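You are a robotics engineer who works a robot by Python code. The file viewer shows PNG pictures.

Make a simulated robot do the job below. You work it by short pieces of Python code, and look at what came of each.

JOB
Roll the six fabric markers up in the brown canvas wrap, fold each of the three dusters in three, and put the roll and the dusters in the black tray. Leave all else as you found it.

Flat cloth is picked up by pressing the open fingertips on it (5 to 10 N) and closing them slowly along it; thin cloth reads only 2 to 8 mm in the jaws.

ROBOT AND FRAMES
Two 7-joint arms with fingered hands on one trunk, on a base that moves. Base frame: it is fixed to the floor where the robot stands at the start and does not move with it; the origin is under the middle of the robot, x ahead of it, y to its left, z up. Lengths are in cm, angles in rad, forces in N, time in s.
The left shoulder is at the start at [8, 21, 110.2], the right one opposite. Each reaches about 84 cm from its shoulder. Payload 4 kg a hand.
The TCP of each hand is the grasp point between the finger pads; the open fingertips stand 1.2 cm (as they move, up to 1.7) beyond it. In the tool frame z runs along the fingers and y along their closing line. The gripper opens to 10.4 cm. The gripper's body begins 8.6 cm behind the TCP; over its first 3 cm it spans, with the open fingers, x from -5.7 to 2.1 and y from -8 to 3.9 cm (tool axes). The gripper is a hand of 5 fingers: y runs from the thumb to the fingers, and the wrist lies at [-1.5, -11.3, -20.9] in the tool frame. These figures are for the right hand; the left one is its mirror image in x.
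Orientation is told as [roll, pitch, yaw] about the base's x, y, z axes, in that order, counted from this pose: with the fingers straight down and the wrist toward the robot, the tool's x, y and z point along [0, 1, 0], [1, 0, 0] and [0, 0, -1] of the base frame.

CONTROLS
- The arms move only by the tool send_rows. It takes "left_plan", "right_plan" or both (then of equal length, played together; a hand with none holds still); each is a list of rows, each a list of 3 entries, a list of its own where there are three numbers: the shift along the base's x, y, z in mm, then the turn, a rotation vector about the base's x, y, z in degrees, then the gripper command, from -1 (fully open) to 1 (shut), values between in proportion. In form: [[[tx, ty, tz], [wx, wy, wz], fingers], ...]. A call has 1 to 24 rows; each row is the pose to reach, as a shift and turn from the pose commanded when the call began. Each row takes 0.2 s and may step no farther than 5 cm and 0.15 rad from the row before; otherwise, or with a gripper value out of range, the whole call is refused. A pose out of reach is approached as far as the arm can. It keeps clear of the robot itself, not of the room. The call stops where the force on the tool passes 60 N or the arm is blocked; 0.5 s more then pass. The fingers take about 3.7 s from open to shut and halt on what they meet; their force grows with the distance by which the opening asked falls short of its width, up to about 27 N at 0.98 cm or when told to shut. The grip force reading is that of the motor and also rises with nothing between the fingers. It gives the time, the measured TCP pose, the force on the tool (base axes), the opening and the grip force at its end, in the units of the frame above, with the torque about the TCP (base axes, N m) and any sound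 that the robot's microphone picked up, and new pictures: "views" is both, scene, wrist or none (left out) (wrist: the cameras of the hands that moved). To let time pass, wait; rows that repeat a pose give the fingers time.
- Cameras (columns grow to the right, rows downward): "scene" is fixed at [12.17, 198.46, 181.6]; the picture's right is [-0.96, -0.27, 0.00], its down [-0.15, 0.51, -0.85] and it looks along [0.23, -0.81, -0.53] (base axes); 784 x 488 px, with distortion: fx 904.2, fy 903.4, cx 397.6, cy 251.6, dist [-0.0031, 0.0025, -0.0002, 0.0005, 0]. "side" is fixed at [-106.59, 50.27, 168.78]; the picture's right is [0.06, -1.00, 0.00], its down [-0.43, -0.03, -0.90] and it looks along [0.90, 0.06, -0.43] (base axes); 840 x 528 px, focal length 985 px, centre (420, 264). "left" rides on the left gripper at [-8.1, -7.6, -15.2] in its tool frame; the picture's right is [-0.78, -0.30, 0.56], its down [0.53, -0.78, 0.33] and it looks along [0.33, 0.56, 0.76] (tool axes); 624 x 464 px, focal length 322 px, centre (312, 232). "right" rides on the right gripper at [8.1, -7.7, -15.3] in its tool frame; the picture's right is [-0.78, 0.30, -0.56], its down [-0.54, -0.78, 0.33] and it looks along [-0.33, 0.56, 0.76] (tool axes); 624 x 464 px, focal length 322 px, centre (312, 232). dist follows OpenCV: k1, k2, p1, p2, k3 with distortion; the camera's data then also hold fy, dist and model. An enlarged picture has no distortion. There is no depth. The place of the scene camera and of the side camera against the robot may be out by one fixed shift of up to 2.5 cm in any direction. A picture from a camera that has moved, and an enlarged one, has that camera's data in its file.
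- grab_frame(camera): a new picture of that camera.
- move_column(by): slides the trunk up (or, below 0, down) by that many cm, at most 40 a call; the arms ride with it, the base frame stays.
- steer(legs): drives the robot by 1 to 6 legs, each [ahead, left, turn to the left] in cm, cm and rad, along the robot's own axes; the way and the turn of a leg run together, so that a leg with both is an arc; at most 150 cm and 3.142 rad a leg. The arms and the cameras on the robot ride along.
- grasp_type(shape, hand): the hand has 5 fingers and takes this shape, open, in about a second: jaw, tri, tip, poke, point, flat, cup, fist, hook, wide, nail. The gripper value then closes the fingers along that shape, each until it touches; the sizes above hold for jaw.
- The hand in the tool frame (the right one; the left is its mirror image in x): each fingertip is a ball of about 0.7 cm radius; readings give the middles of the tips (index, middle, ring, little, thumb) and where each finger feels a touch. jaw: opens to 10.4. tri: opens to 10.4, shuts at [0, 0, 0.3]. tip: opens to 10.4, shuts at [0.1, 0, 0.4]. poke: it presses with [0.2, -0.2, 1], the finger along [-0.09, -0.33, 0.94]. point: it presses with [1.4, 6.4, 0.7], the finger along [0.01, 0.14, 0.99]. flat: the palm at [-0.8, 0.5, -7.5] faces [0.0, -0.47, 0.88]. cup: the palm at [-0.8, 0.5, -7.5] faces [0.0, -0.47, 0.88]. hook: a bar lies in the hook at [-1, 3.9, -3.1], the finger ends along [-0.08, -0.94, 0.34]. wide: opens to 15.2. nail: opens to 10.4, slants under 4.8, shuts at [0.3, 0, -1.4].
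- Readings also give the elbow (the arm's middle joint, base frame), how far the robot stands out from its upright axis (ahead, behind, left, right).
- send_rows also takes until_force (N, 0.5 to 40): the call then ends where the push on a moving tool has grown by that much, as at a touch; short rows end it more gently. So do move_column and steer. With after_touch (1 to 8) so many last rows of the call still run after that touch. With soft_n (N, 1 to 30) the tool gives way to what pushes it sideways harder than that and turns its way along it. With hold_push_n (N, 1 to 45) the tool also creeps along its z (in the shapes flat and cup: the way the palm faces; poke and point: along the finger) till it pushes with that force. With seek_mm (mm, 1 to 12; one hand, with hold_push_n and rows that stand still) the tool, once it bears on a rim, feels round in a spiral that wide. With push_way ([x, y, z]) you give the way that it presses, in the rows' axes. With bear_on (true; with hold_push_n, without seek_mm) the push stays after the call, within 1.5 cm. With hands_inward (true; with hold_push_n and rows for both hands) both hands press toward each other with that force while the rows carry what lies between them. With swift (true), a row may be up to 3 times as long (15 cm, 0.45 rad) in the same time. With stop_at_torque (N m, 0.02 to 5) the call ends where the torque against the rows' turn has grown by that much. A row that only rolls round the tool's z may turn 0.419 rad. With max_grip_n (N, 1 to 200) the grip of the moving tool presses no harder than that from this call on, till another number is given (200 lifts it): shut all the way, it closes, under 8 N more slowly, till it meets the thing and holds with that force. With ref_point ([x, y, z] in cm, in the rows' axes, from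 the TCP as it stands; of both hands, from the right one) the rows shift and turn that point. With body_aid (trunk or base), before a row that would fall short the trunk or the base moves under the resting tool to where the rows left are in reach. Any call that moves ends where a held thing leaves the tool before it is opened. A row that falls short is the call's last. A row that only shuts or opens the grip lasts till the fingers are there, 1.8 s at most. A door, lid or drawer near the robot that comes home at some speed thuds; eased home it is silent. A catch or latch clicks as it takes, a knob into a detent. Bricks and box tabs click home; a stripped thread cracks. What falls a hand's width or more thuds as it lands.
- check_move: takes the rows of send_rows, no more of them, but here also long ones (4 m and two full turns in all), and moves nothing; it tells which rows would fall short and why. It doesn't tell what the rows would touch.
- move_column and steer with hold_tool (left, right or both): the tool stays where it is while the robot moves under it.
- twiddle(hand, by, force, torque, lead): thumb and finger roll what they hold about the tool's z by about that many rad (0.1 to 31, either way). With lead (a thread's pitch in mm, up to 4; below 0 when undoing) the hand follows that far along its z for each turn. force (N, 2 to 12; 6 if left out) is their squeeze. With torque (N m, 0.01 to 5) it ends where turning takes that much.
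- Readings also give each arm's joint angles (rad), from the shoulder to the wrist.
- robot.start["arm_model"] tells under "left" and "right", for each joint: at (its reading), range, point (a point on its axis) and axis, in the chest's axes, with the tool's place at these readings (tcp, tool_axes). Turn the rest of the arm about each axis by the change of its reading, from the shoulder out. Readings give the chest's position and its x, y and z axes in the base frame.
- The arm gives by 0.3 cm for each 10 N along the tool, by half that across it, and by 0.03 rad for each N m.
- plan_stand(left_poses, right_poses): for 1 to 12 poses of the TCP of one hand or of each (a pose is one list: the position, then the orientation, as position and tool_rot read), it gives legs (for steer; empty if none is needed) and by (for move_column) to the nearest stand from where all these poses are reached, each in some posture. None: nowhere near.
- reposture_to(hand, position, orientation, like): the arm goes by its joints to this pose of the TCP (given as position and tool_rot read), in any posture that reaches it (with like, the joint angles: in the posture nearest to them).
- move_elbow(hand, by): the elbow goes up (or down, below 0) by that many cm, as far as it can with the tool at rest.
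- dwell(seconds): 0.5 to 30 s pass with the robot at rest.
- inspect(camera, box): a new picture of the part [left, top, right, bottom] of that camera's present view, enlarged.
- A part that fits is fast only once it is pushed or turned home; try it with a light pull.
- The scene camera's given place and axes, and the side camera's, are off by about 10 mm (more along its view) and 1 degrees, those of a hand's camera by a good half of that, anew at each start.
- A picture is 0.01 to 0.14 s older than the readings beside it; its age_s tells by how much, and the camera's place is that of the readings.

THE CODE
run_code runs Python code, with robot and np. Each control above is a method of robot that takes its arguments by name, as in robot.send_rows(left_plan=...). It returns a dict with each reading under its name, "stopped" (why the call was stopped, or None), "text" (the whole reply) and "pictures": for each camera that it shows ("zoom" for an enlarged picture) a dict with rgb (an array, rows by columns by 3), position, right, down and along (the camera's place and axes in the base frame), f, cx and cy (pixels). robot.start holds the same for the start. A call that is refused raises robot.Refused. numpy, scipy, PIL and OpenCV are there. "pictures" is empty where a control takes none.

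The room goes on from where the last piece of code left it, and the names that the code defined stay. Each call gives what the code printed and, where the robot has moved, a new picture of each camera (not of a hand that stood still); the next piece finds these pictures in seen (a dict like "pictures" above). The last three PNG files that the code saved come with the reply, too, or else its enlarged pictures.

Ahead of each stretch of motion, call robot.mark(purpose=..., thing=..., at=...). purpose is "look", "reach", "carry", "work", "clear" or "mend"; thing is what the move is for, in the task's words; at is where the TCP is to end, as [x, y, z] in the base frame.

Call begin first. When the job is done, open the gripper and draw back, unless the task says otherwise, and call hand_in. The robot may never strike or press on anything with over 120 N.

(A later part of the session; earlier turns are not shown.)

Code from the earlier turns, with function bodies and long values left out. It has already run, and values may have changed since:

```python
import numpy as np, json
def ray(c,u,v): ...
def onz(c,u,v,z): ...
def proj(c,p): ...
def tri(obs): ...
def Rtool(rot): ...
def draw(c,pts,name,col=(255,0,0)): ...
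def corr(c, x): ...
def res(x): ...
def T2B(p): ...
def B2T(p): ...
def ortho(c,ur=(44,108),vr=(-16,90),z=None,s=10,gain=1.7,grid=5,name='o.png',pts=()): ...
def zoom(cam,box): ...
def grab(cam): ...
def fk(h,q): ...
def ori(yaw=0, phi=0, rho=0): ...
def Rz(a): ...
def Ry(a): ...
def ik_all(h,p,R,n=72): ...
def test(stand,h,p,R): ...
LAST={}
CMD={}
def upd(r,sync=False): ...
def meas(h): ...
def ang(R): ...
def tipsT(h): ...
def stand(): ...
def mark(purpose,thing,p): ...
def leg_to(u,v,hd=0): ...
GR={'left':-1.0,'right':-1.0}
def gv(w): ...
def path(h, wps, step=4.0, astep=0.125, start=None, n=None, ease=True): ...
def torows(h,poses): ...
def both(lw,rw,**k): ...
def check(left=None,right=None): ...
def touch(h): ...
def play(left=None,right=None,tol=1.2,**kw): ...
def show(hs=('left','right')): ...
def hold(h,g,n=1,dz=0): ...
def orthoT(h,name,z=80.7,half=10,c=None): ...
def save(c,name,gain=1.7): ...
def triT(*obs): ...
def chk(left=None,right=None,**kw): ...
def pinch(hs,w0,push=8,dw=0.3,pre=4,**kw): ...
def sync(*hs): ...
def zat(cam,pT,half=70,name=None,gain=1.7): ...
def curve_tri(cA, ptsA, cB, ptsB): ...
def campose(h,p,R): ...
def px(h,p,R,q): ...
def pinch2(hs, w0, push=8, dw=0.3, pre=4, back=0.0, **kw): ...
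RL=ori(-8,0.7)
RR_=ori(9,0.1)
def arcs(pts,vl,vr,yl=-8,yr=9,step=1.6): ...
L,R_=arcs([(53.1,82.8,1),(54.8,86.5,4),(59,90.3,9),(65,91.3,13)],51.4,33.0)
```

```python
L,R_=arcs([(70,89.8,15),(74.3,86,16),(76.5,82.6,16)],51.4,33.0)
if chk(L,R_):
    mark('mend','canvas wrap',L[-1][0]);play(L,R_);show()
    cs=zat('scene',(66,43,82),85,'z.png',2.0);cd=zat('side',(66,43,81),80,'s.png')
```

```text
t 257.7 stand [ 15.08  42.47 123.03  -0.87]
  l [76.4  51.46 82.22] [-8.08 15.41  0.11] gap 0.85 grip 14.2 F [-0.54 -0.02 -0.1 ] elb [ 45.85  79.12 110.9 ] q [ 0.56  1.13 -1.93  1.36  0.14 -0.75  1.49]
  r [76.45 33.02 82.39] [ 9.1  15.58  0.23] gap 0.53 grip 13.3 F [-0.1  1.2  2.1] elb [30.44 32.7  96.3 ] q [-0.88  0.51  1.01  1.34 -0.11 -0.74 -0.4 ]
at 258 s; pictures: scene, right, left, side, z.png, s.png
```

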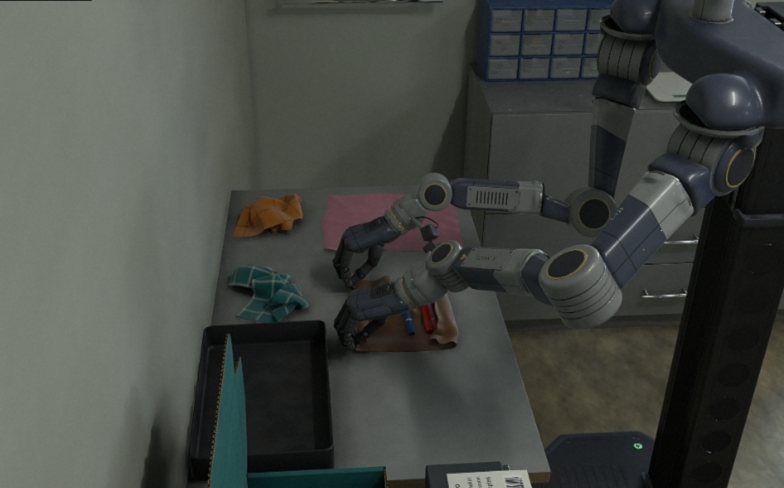

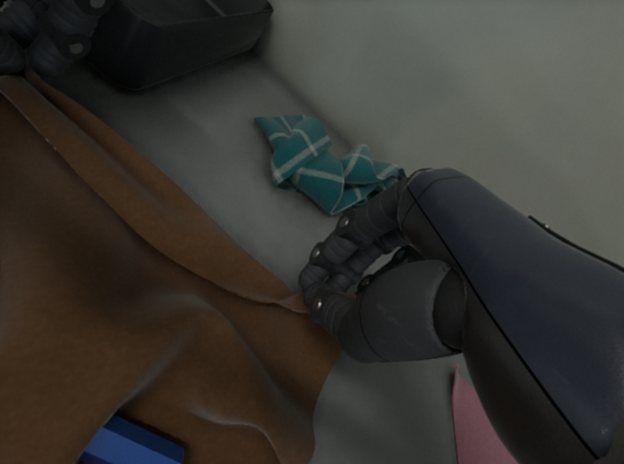

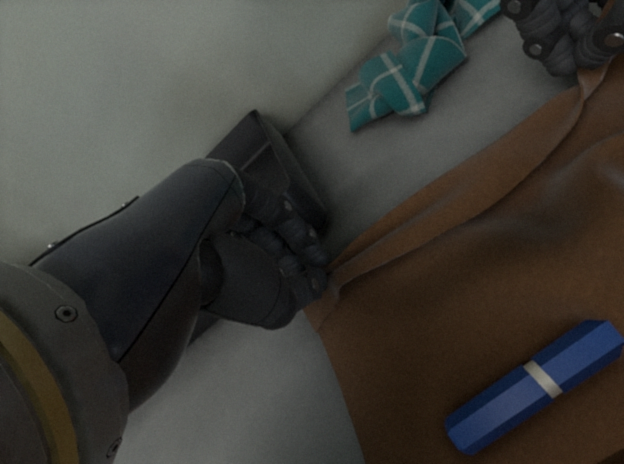

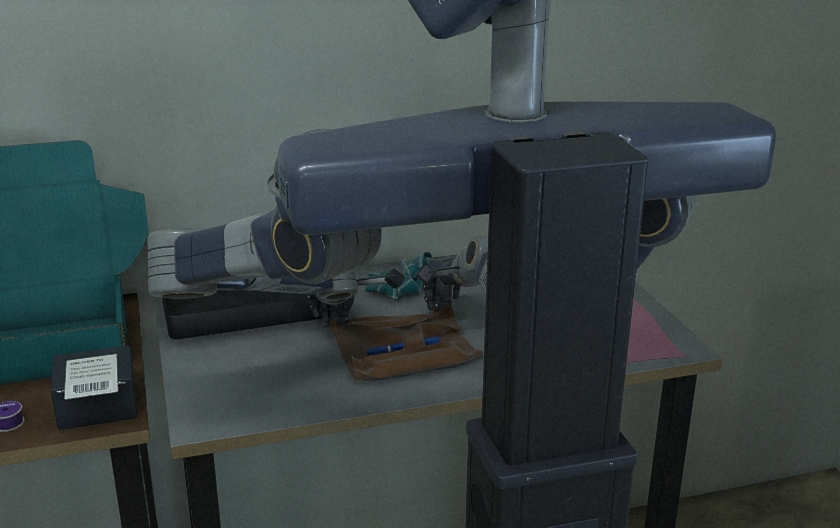

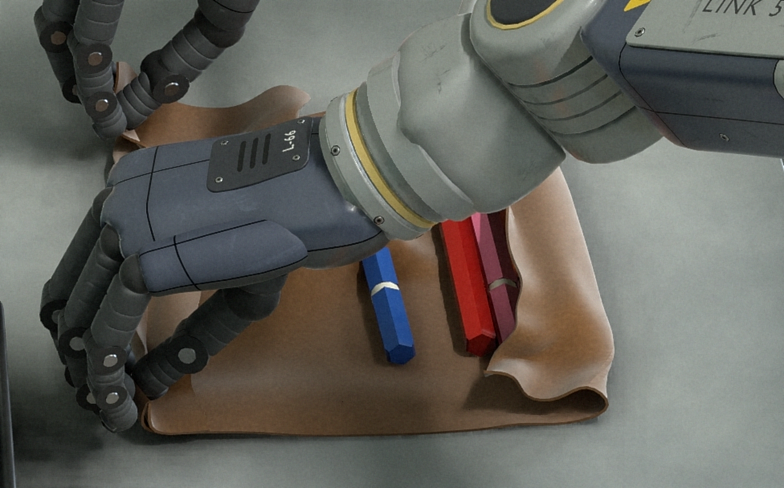

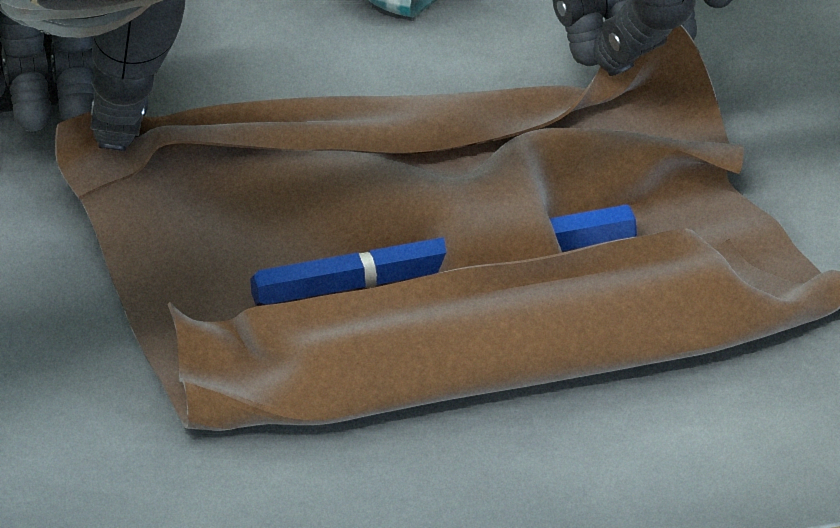

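```python
sync()
pl,Rl=CMD['left'];pr,Rr=CMD['right']
L0=[(pl+[0.1,0,0.0],Rl,gv(1.2)),(pl+[0.2,0,0.2],Rl,gv(1.9)),(pl+[0.3,0,0.7],Rl,gv(2.6)),(pl+[0.3,0,1.8],Rl,gv(3.0))]
L=L0+path('left',[((74,51,87),ori(-5,10),None),((66.5,47,86.5),ori(0,0),gv(2.6))],start=L0[-1],step=3)
R_=hold('right',1,4)+path('right',[(pr+[0,-0.3,0.2],ori(42,14),None)],n=len(L)-4)
if chk(L,R_):
    mark('mend','blue marker',L[-1][0]);play(L,R_)
    upd(robot.grasp_type(shape='nail',hand='left'));GR['left']=-1;show()
    cs=zat('scene',(66,43,82),85,'z.png',2.0);cd=zat('side',(66,43,81),80,'s.png');orthoT('left','l.png',z=80.9,half=14)
```

```text
t 261.2 stand [ 15.08  42.47 123.15  -0.87]
  l [66.51 46.93 86.55] [-0.06  0.17  0.23] gap 9.82 grip 0.1 F [2.09 2.54 0.4 ] elb [ 48.61  77.06 114.1 ] q [ 0.45  1.25 -1.85  1.64  0.54 -1.21  1.5 ]
  r [76.37 32.64 82.58] [41.93 14.21 -0.11] gap 0.53 grip 14.0 F [ 0.17  0.47 -0.9 ] elb [36.4  29.48 97.6 ] q [-0.48  0.6   0.81  1.16  0.38 -1.15 -1.17]
at 262 s; pictures: scene, right, left, side, z.png, s.png, l.png
```

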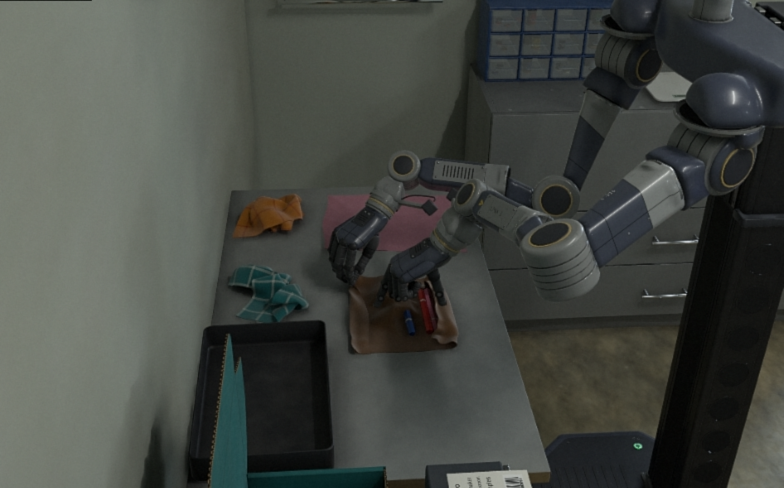

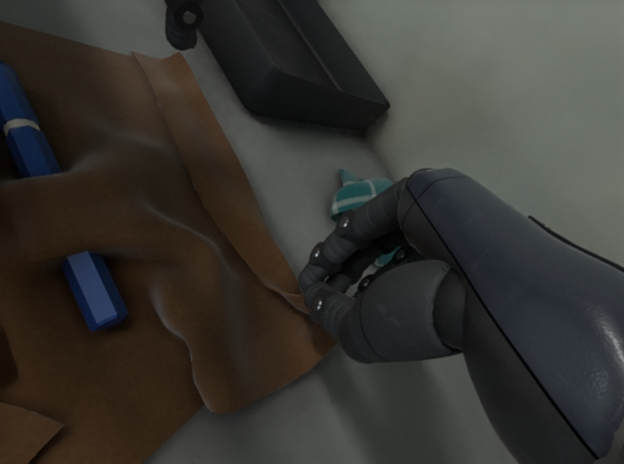

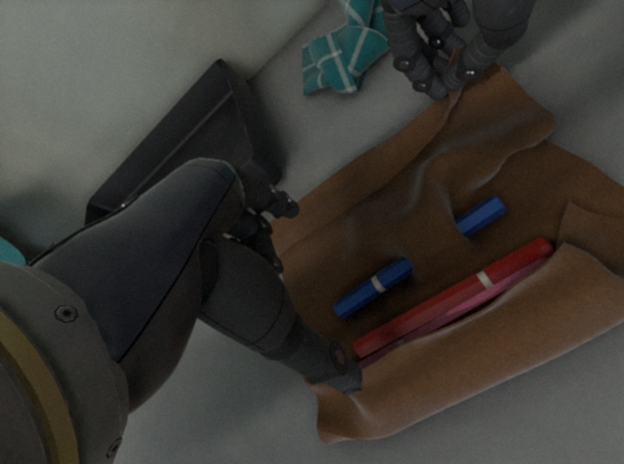

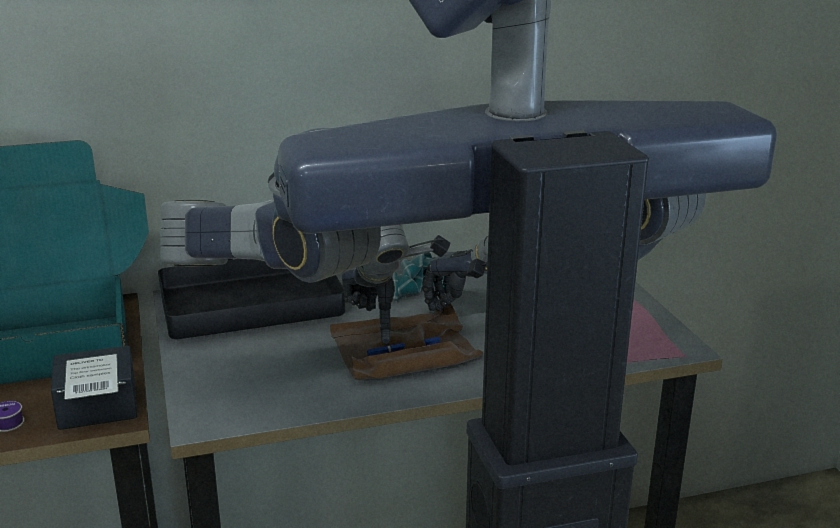

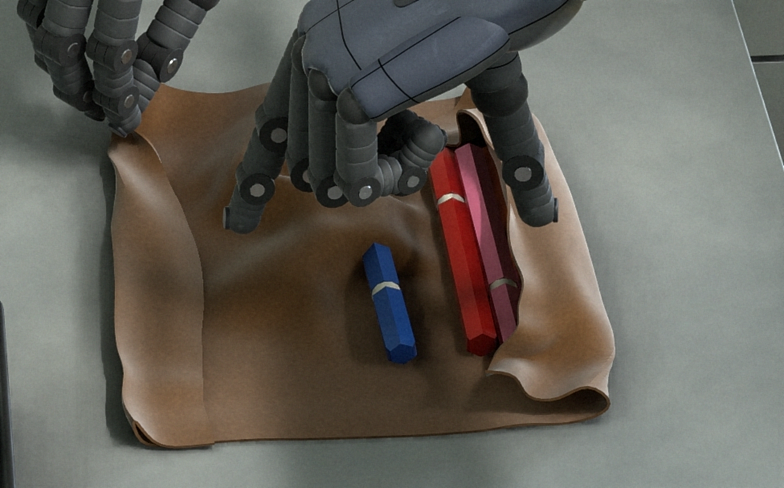

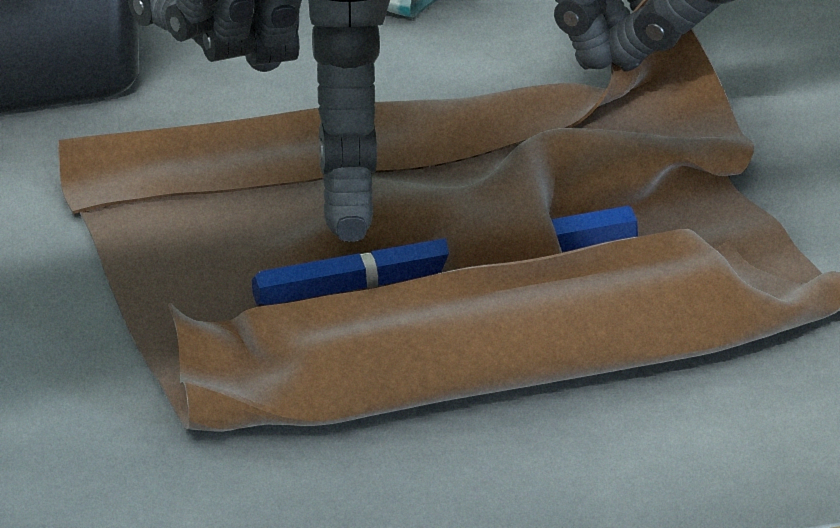

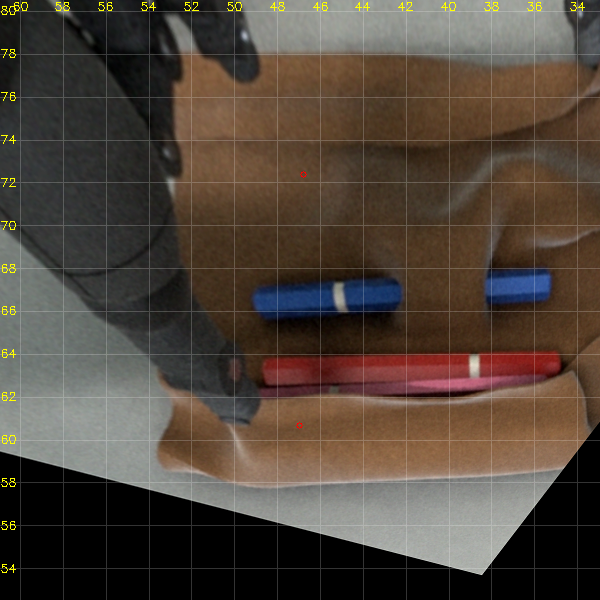

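```python
cl=zat('left',(65,43,81),130,'l.png',2.4)
print(triT((cs,402,354),(cd,257,289)),triT((cs,386,288),(cd,369,262)))
for q in [(402,354),(481,345),(451,200),(386,290)]:
    print([B2T(onz(cs,*q,z)).round(2) for z in (80.85,81.5,82.1)])
```

```text
(array([66.28, 48.72, 80.85]), [0.03, 0.03]) (array([66.54, 44.74, 81.16]), [0.01, 0.01])
[array([66.27, 48.78, 80.85]), array([66.37, 49.64, 81.5 ]), array([66.45, 50.43, 82.1 ])]
[array([63.06, 48.4 , 80.85]), array([63.18, 49.26, 81.5 ]), array([63.28, 50.06, 82.1 ])]
[array([63.2 , 38.24, 80.85]), array([63.31, 39.17, 81.5 ]), array([63.41, 40.03, 82.1 ])]
[array([66.51, 44.44, 80.85]), array([66.6 , 45.32, 81.5 ]), array([66.69, 46.14, 82.1 ])]
at 262 s; pictures: l.png
```

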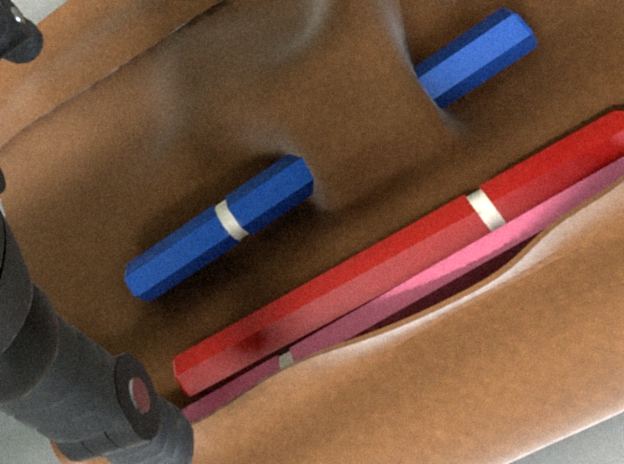

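```python
Rm=ori(3.4,0)
L=path('left',[((66.6,46,85),ori(2,0),gv(4)),((66.6,45.1,82.3),Rm,gv(2.3))],n=12)
if chk(L):
    mark('mend','blue marker',(66.6,45.1,79.6));play(L+hold('left',gv(2.3),0)+[L[-1]]*2);show(['left']);print(tipsT('left'))
    cs=zat('scene',(66,45,82),45,'z.png',2.2)
```

```text
> ['left_mean force: [-0.74, 1.51, -0.2]', 'right_mean force: [0.04, 0.62, -0.69]']
t 264.6 stand [ 15.08  42.47 123.06  -0.87]
  l [66.63 45.07 82.31] [ 3.2  -0.    0.11] gap 2.21 grip 0.1 F [ 0.02  0.95 -0.1 ] elb [ 48.95  74.17 111.6 ] q [ 0.35  1.16 -1.88  1.51  0.47 -1.2   1.59]
[[68.47 44.91 83.64]
 [66.19 45.88 86.95]
 [65.83 47.57 87.81]
 [65.61 48.58 88.57]
 [64.75 44.76 83.77]]
at 265 s; pictures: scene, left, side, z.png
```

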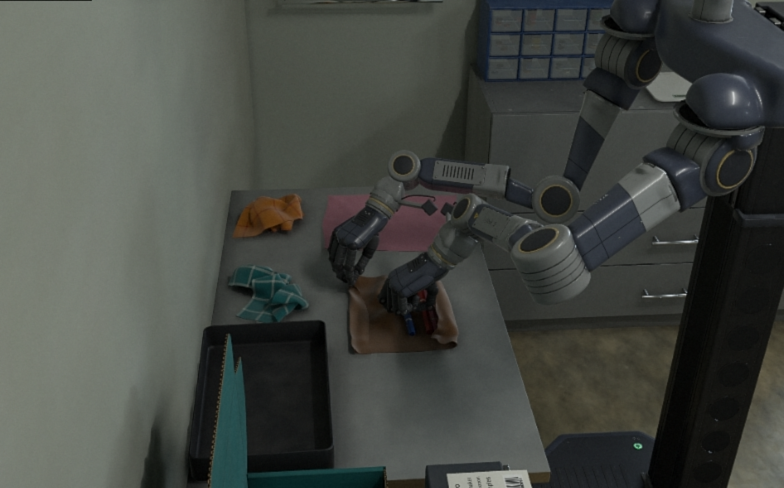

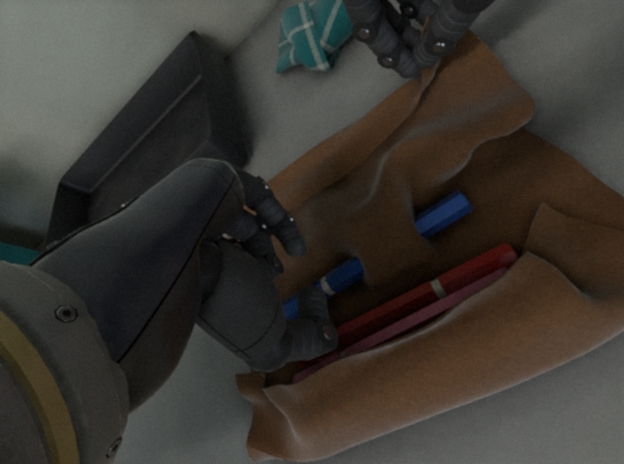

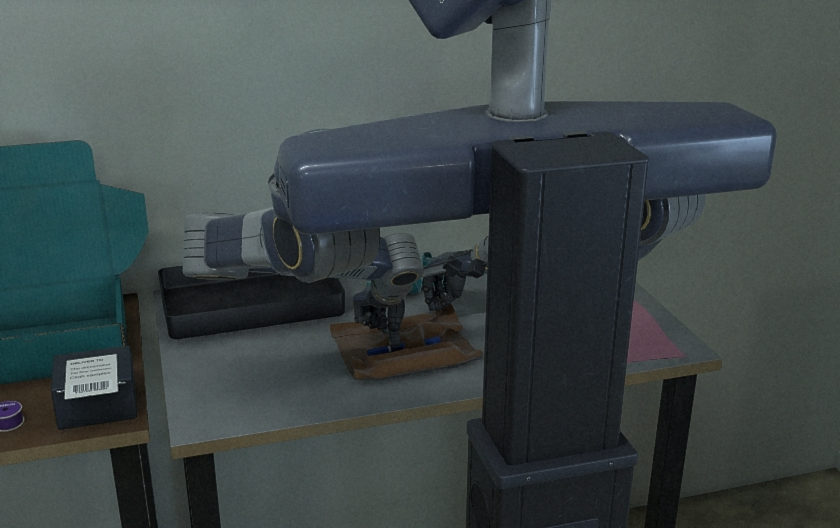

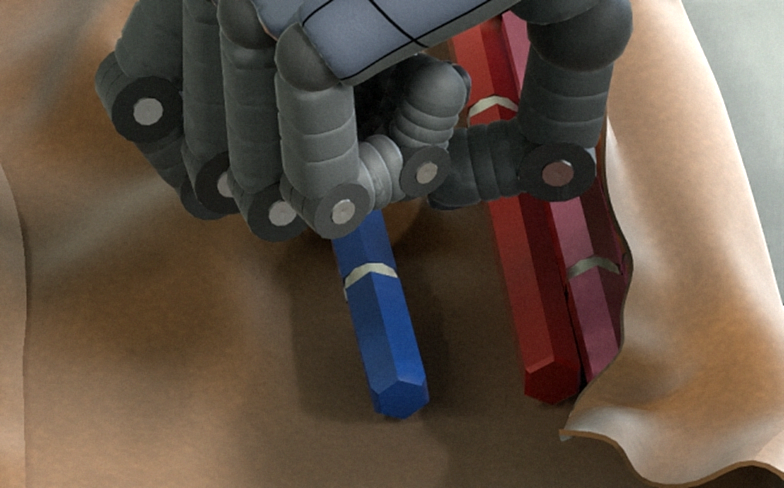

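```python
L=path('left',[((66.8,45.2,84.8),Rm,None)],step=1.5)
mark('mend','blue marker',(66.9,45.2,81.4));play(L)
upd(robot.grasp_type(shape='jaw',hand='left'));GR['left']=-1
Rm=ori(3.4,0.5)
L=[(np.array([66.8,45.2,84.8]),Rm,gv(w)) for w in (7,4)]+path('left',[((66.85,45.2,83.0),Rm,gv(2.0))],start=(np.array([66.8,45.2,84.8]),Rm,gv(4)),n=4)
play(L+[L[-1]]);show(['left']);print(tipsT('left'))
cs=zat('scene',(66,45,82),45,'z.png',2.2)
```

```text
t 269.0 stand [ 15.08  42.47 123.07  -0.87]
  l [66.84 45.16 83.06] [3.6  0.52 0.11] gap 1.86 grip 0.1 F [0.96 0.61 0.5 ] elb [ 49.02  74.36 111.8 ] q [ 0.36  1.17 -1.87  1.52  0.47 -1.22  1.59]
[[68.46 44.62 82.62]
 [68.5  46.33 82.71]
 [68.46 48.01 83.11]
 [68.51 49.56 84.2 ]
 [65.04 44.95 82.77]]
at 269 s; pictures: scene, left, side, z.png
```

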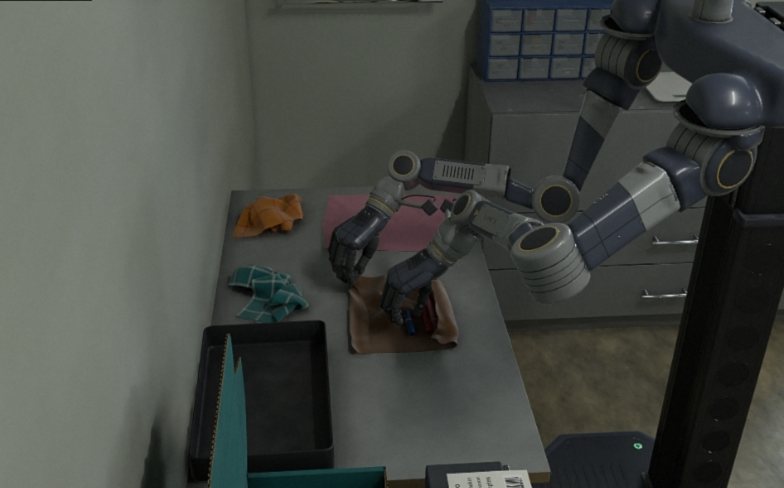

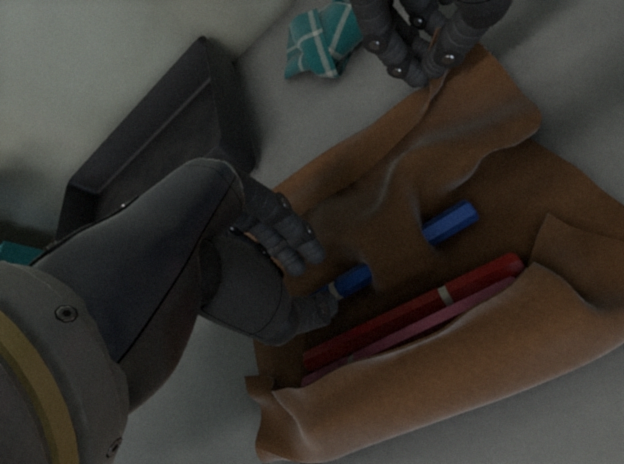

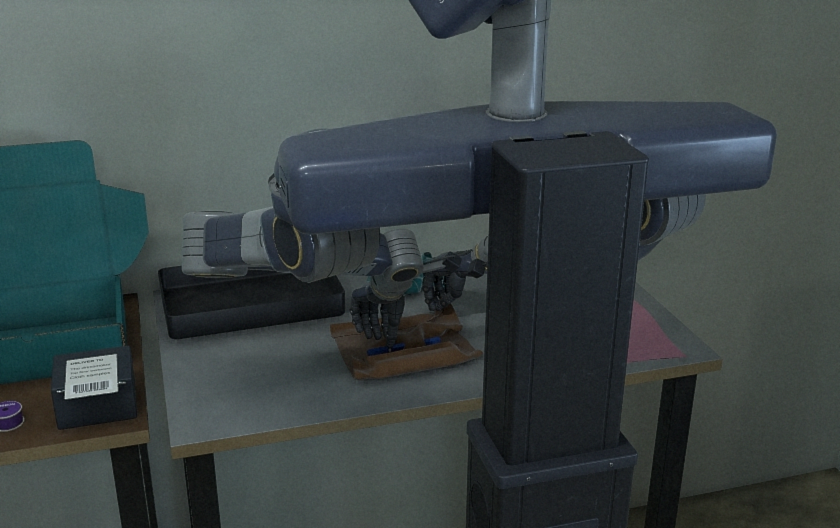

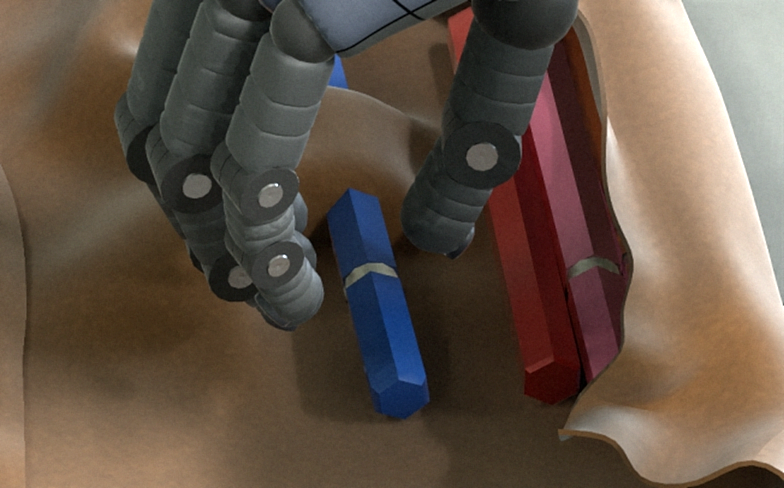

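```python
p=np.array([66.8,45.2,81.38])
L=path('left',[(p,Rm,gv(2.0))],step=0.6)
L+=[(p,Rm,gv(w)) for w in (1.6,1.2,0.6,0)]+[(p,Rm,1)]
play(L,max_grip_n=7);show(['left'])
ax=np.array([-0.06,1,0])
if LAST['left_finger_gap']>0.9:
    play(path('left',[(p+ax*2.5+[0,0,0.15],Rm,1)],step=0.5));show(['left'])
cs=zat('scene',(66,43,82),85,'z.png',2.0);cd=zat('side',(66,43,81),80,'s.png')
```

```text
> ['left_mean force: [-1.14, 1.85, 0.68]', 'right_mean force: [0.02, 0.6, -0.77]']
t 274.6 stand [ 15.08  42.47 123.07  -0.87]
  l [66.8  45.16 81.45] [3.6  0.52 0.11] gap 1.33 grip 5.1 F [-0.61  2.13  0.9 ] elb [ 48.69  74.05 110.9 ] q [ 0.35  1.13 -1.88  1.49  0.44 -1.19  1.6 ]
    touch [[-0.59, 0.61, 0.61], [1.07, 0.56, 0.53], [2.68, 0.41, 0.33], None, [0.03, -0.56, 0.62]]
t 276.6 stand [ 15.08  42.47 122.99  -0.87]
  l [66.65 47.65 81.56] [3.6  0.52 0.  ] gap 0.97 grip 5.7 F [-0.12  0.26  0.7 ] elb [ 47.9   76.25 111.4 ] q [ 0.44  1.15 -1.92  1.54  0.44 -1.17  1.59]
    touch [[-0.58, 0.58, 0.63], [1.13, 0.45, 0.63], None, None, [-0.01, -0.53, 0.63]]
at 277 s; pictures: scene, left, side, z.png, s.png
```

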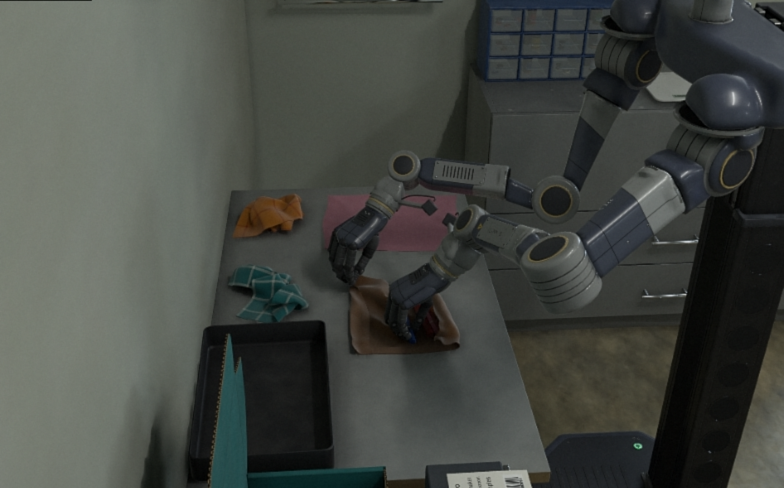

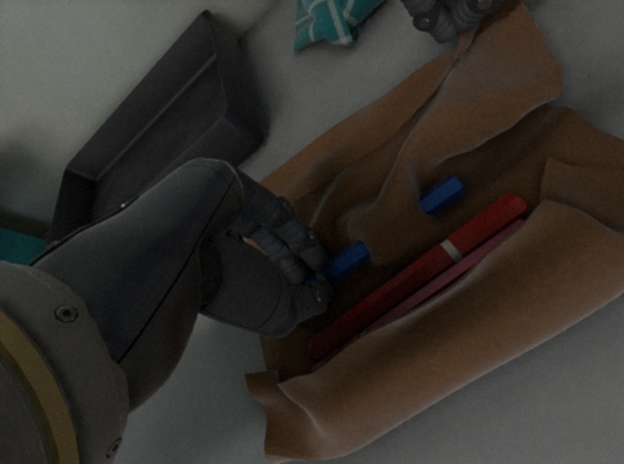

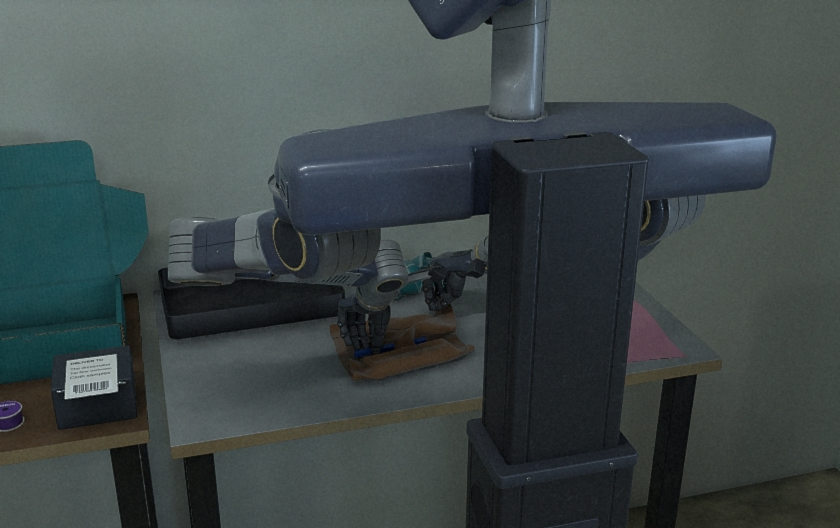

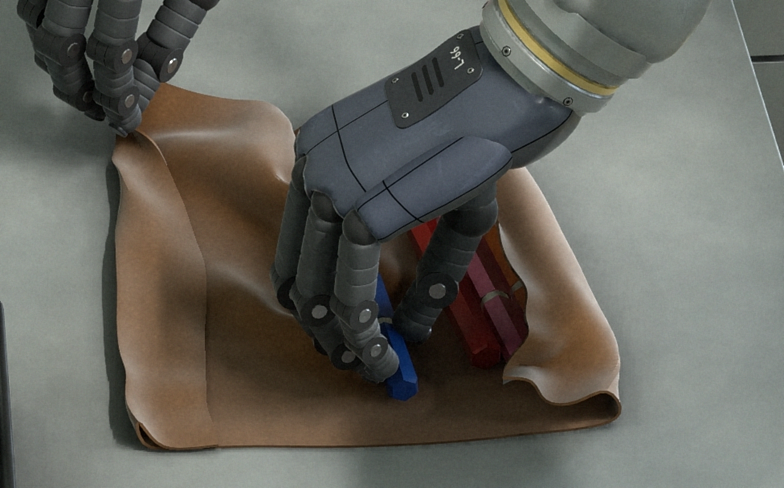

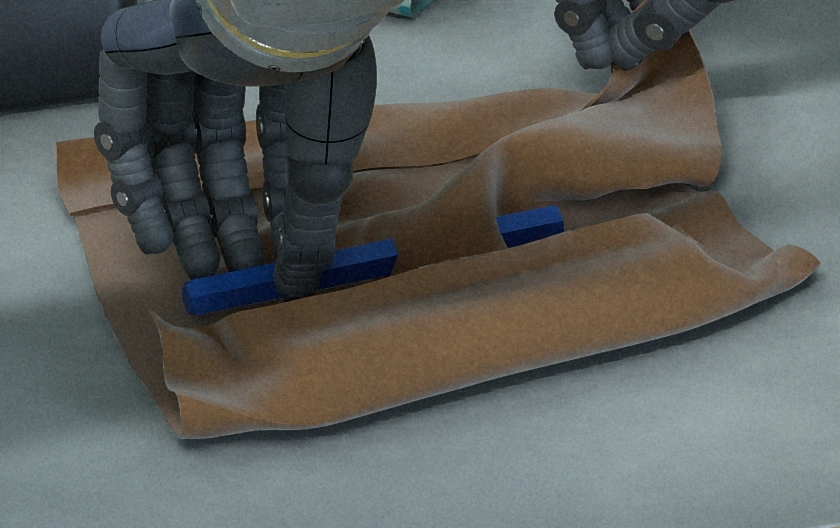

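```python
sync('right')
pr,Rr=CMD['right']
Rh=ori(42,3)
R_=path('right',[((73,33,85.0),ori(42,10),None),((68.5,33.8,84.5),ori(42,5),None),((67.4,34.2,82.0),Rh,None)],step=1.8)
if chk(None,R_):
    mark('mend','canvas wrap',(67.4,34.2,81.5));play(None,R_)
    play(None,hold('right',1,5),hold_push_n=6,bear_on=True);show()
cs=zat('scene',(66,43,82),85,'z.png',2.0);cd=zat('side',(66,43,81),80,'s.png')
```

```text
> ['left_mean force: [-0.21, 0.21, 1.22]', 'right_mean force: [0.63, -1.65, 2.66]']
t 280.0 stand [ 15.08  42.47 123.02  -0.87]
  l [66.62 47.65 81.58] [3.6  0.52 0.11] gap 0.9 grip 5.1 F [-0.12  0.26  1.1 ] elb [ 47.99  76.22 111.5 ] q [ 0.44  1.15 -1.92  1.54  0.44 -1.17  1.59]
    touch [[-0.54, 0.47, 0.59], [1.12, 0.52, 0.72], None, None, [-0.03, -0.44, 0.67]]
  r [67.48 34.23 81.62] [41.99  2.98 -0.11] gap 0.53 grip 14.0 F [ 0.27 -1.9   3.1 ] elb [29.99 28.82 94.9 ] q [-0.7   0.4   0.79  1.47  0.24 -1.28 -0.89]
at 280 s; pictures: scene, right, side, z.png, s.png
```

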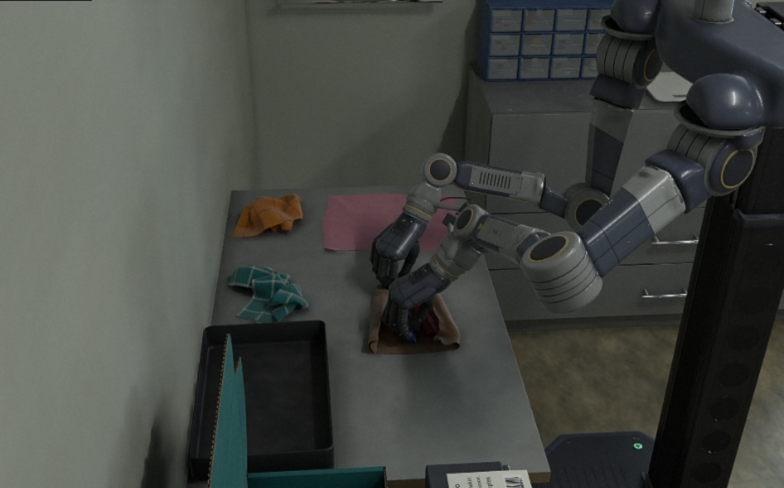

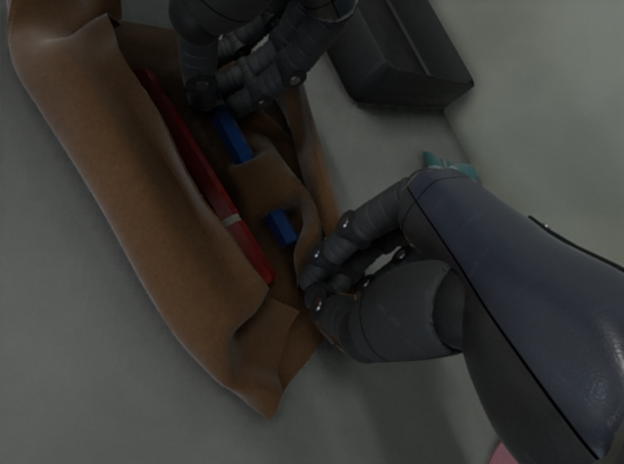

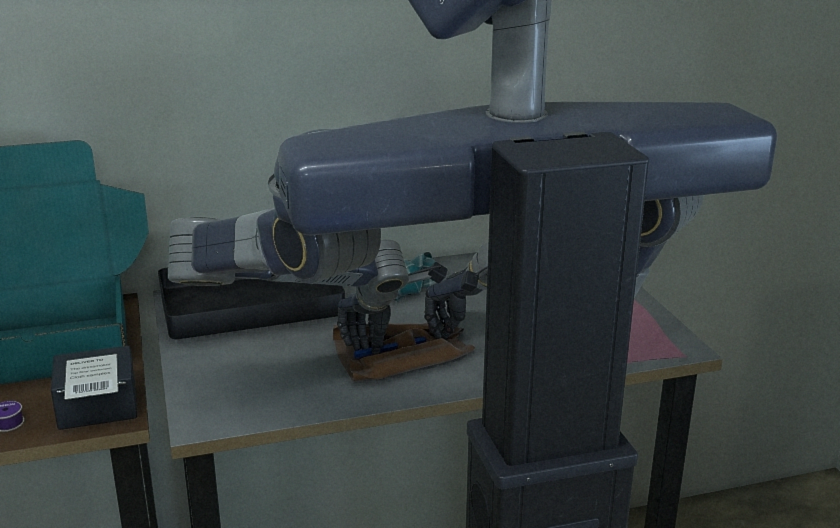

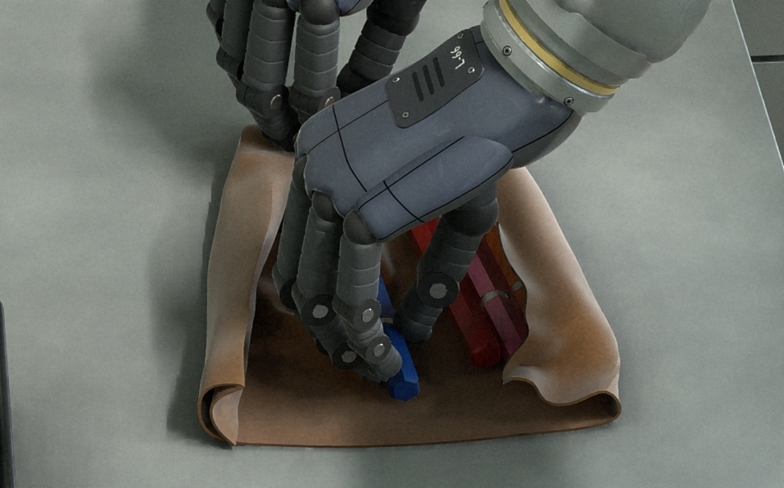

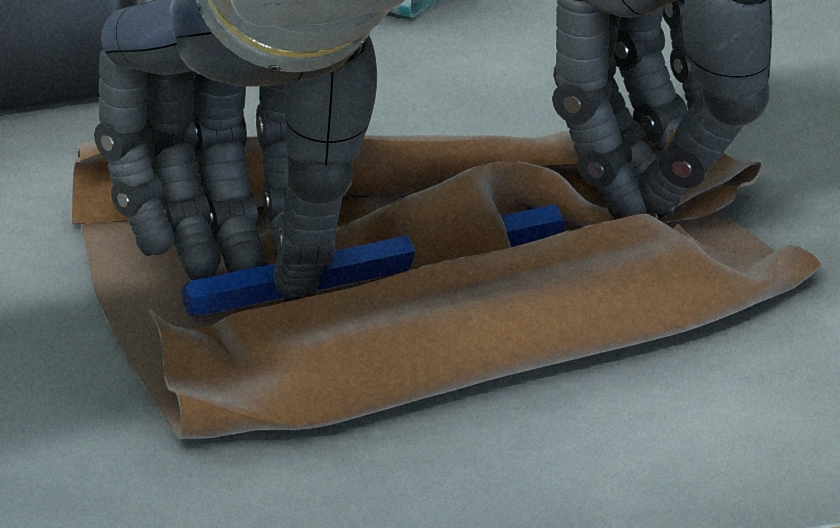

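```python
p,Rm=CMD['left']
L=path('left',[(p+ax*7.0,Rm,1)],step=0.55)
mark('mend','blue marker',L[-1][0]);play(L);show()
cs=zat('scene',(66,45,82),85,'z.png',2.0);cd=zat('side',(66,46,81),85,'s.png')
```

```text
t 283.1 stand [ 15.08  42.47 122.99  -0.87]
  l [66.19 54.69 81.58] [3.6  0.52 0.  ] gap 0.87 grip 5.1 F [-0.2  -0.56  1.4 ] elb [ 44.53  81.94 112.5 ] q [ 0.68  1.19 -2.    1.64  0.41 -1.06  1.53]
    touch [[-0.61, 0.54, 0.59], [1.11, 0.52, 0.7], None, None, [-0.18, -0.48, 0.58]]
  r [67.45 34.26 81.46] [41.99  3.09 -0.17] gap 0.55 grip 14.0 F [ 0.27 -0.73  5.2 ] elb [29.99 28.82 94.8 ] q [-0.7   0.4   0.79  1.46  0.25 -1.28 -0.89]
at 283 s; pictures: scene, left, side, z.png, s.png
```

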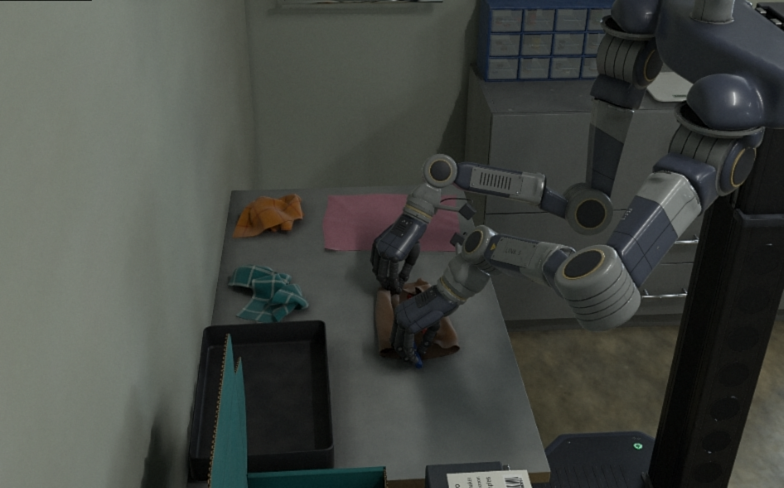

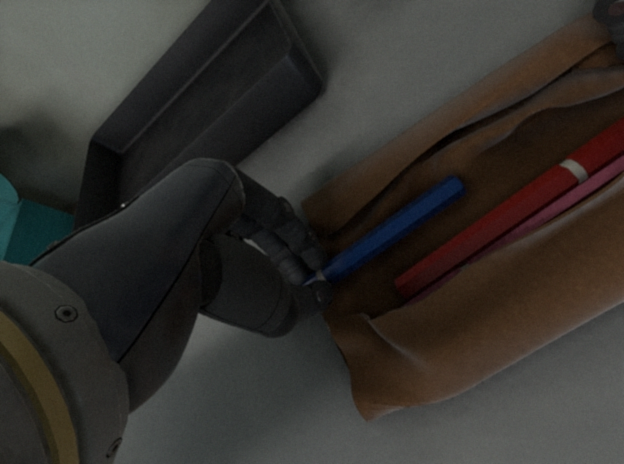

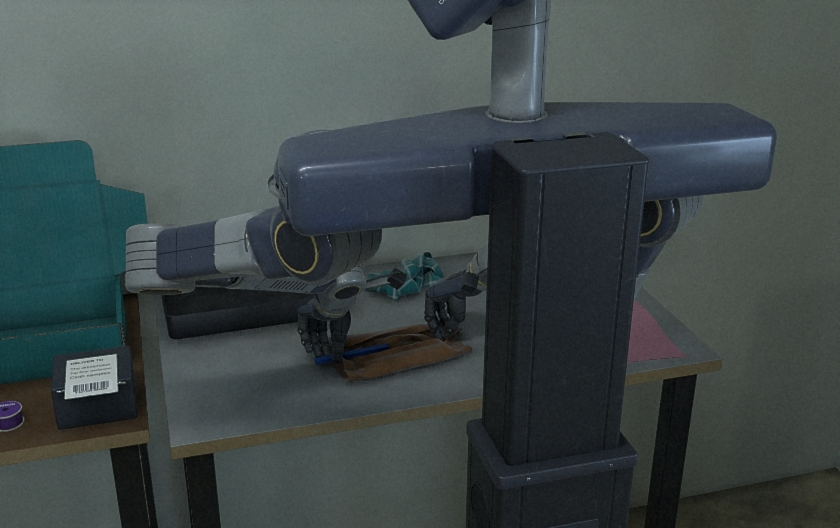

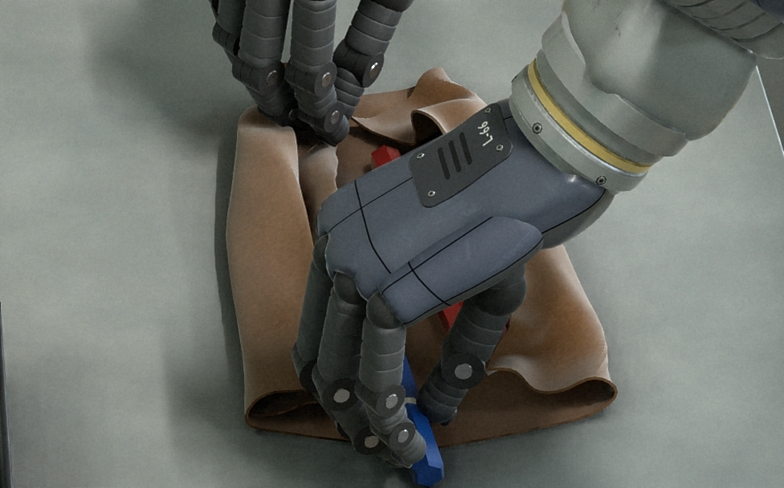

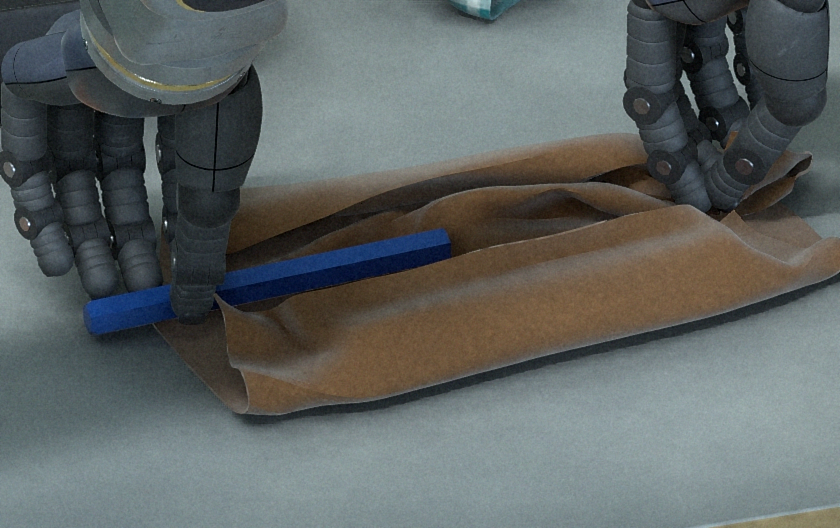

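```python
sync('right')
R_=path('right',[((68.2,34.2,84),ori(42,5),None),((73,33.8,88),ori(36,10),None),((78,33.2,87),ori(28,14),None),((80,33,82.8),ori(25,16),None)],step=2.2)
if chk(None,R_):
    mark('mend','canvas wrap',R_[-1][0]);play(None,R_);show()
cs=zat('scene',(68,43,82),90,'z.png',2.0);cd=zat('side',(68,44,81),90,'s.png')
ortho(grab('left'),ur=(54,82),vr=(30,60),z=80.9,s=25,grid=2,gain=2.2,name='l.png');
```

```text
t 285.6 stand [ 15.08  42.47 123.03  -0.87]
  l [66.21 54.67 81.58] [3.6  0.52 0.  ] gap 0.87 grip 4.9 F [-0.23 -0.34  1.5 ] elb [ 44.53  81.94 112.6 ] q [ 0.68  1.19 -2.    1.65  0.41 -1.07  1.53]
    touch [[-0.54, 0.64, 0.51], [1.14, 0.55, 0.67], None, None, [-0.01, -0.54, 0.6]]
  r [79.96 32.98 82.52] [24.92 15.58  0.  ] gap 0.53 grip 14.1 F [-0.18 -0.79  2.4 ] elb [36.02 30.78 97.7 ] q [-0.56  0.61  0.82  1.13  0.21 -0.87 -0.86]
at 286 s; pictures: scene, right, side, z.png, s.png, l.png
```

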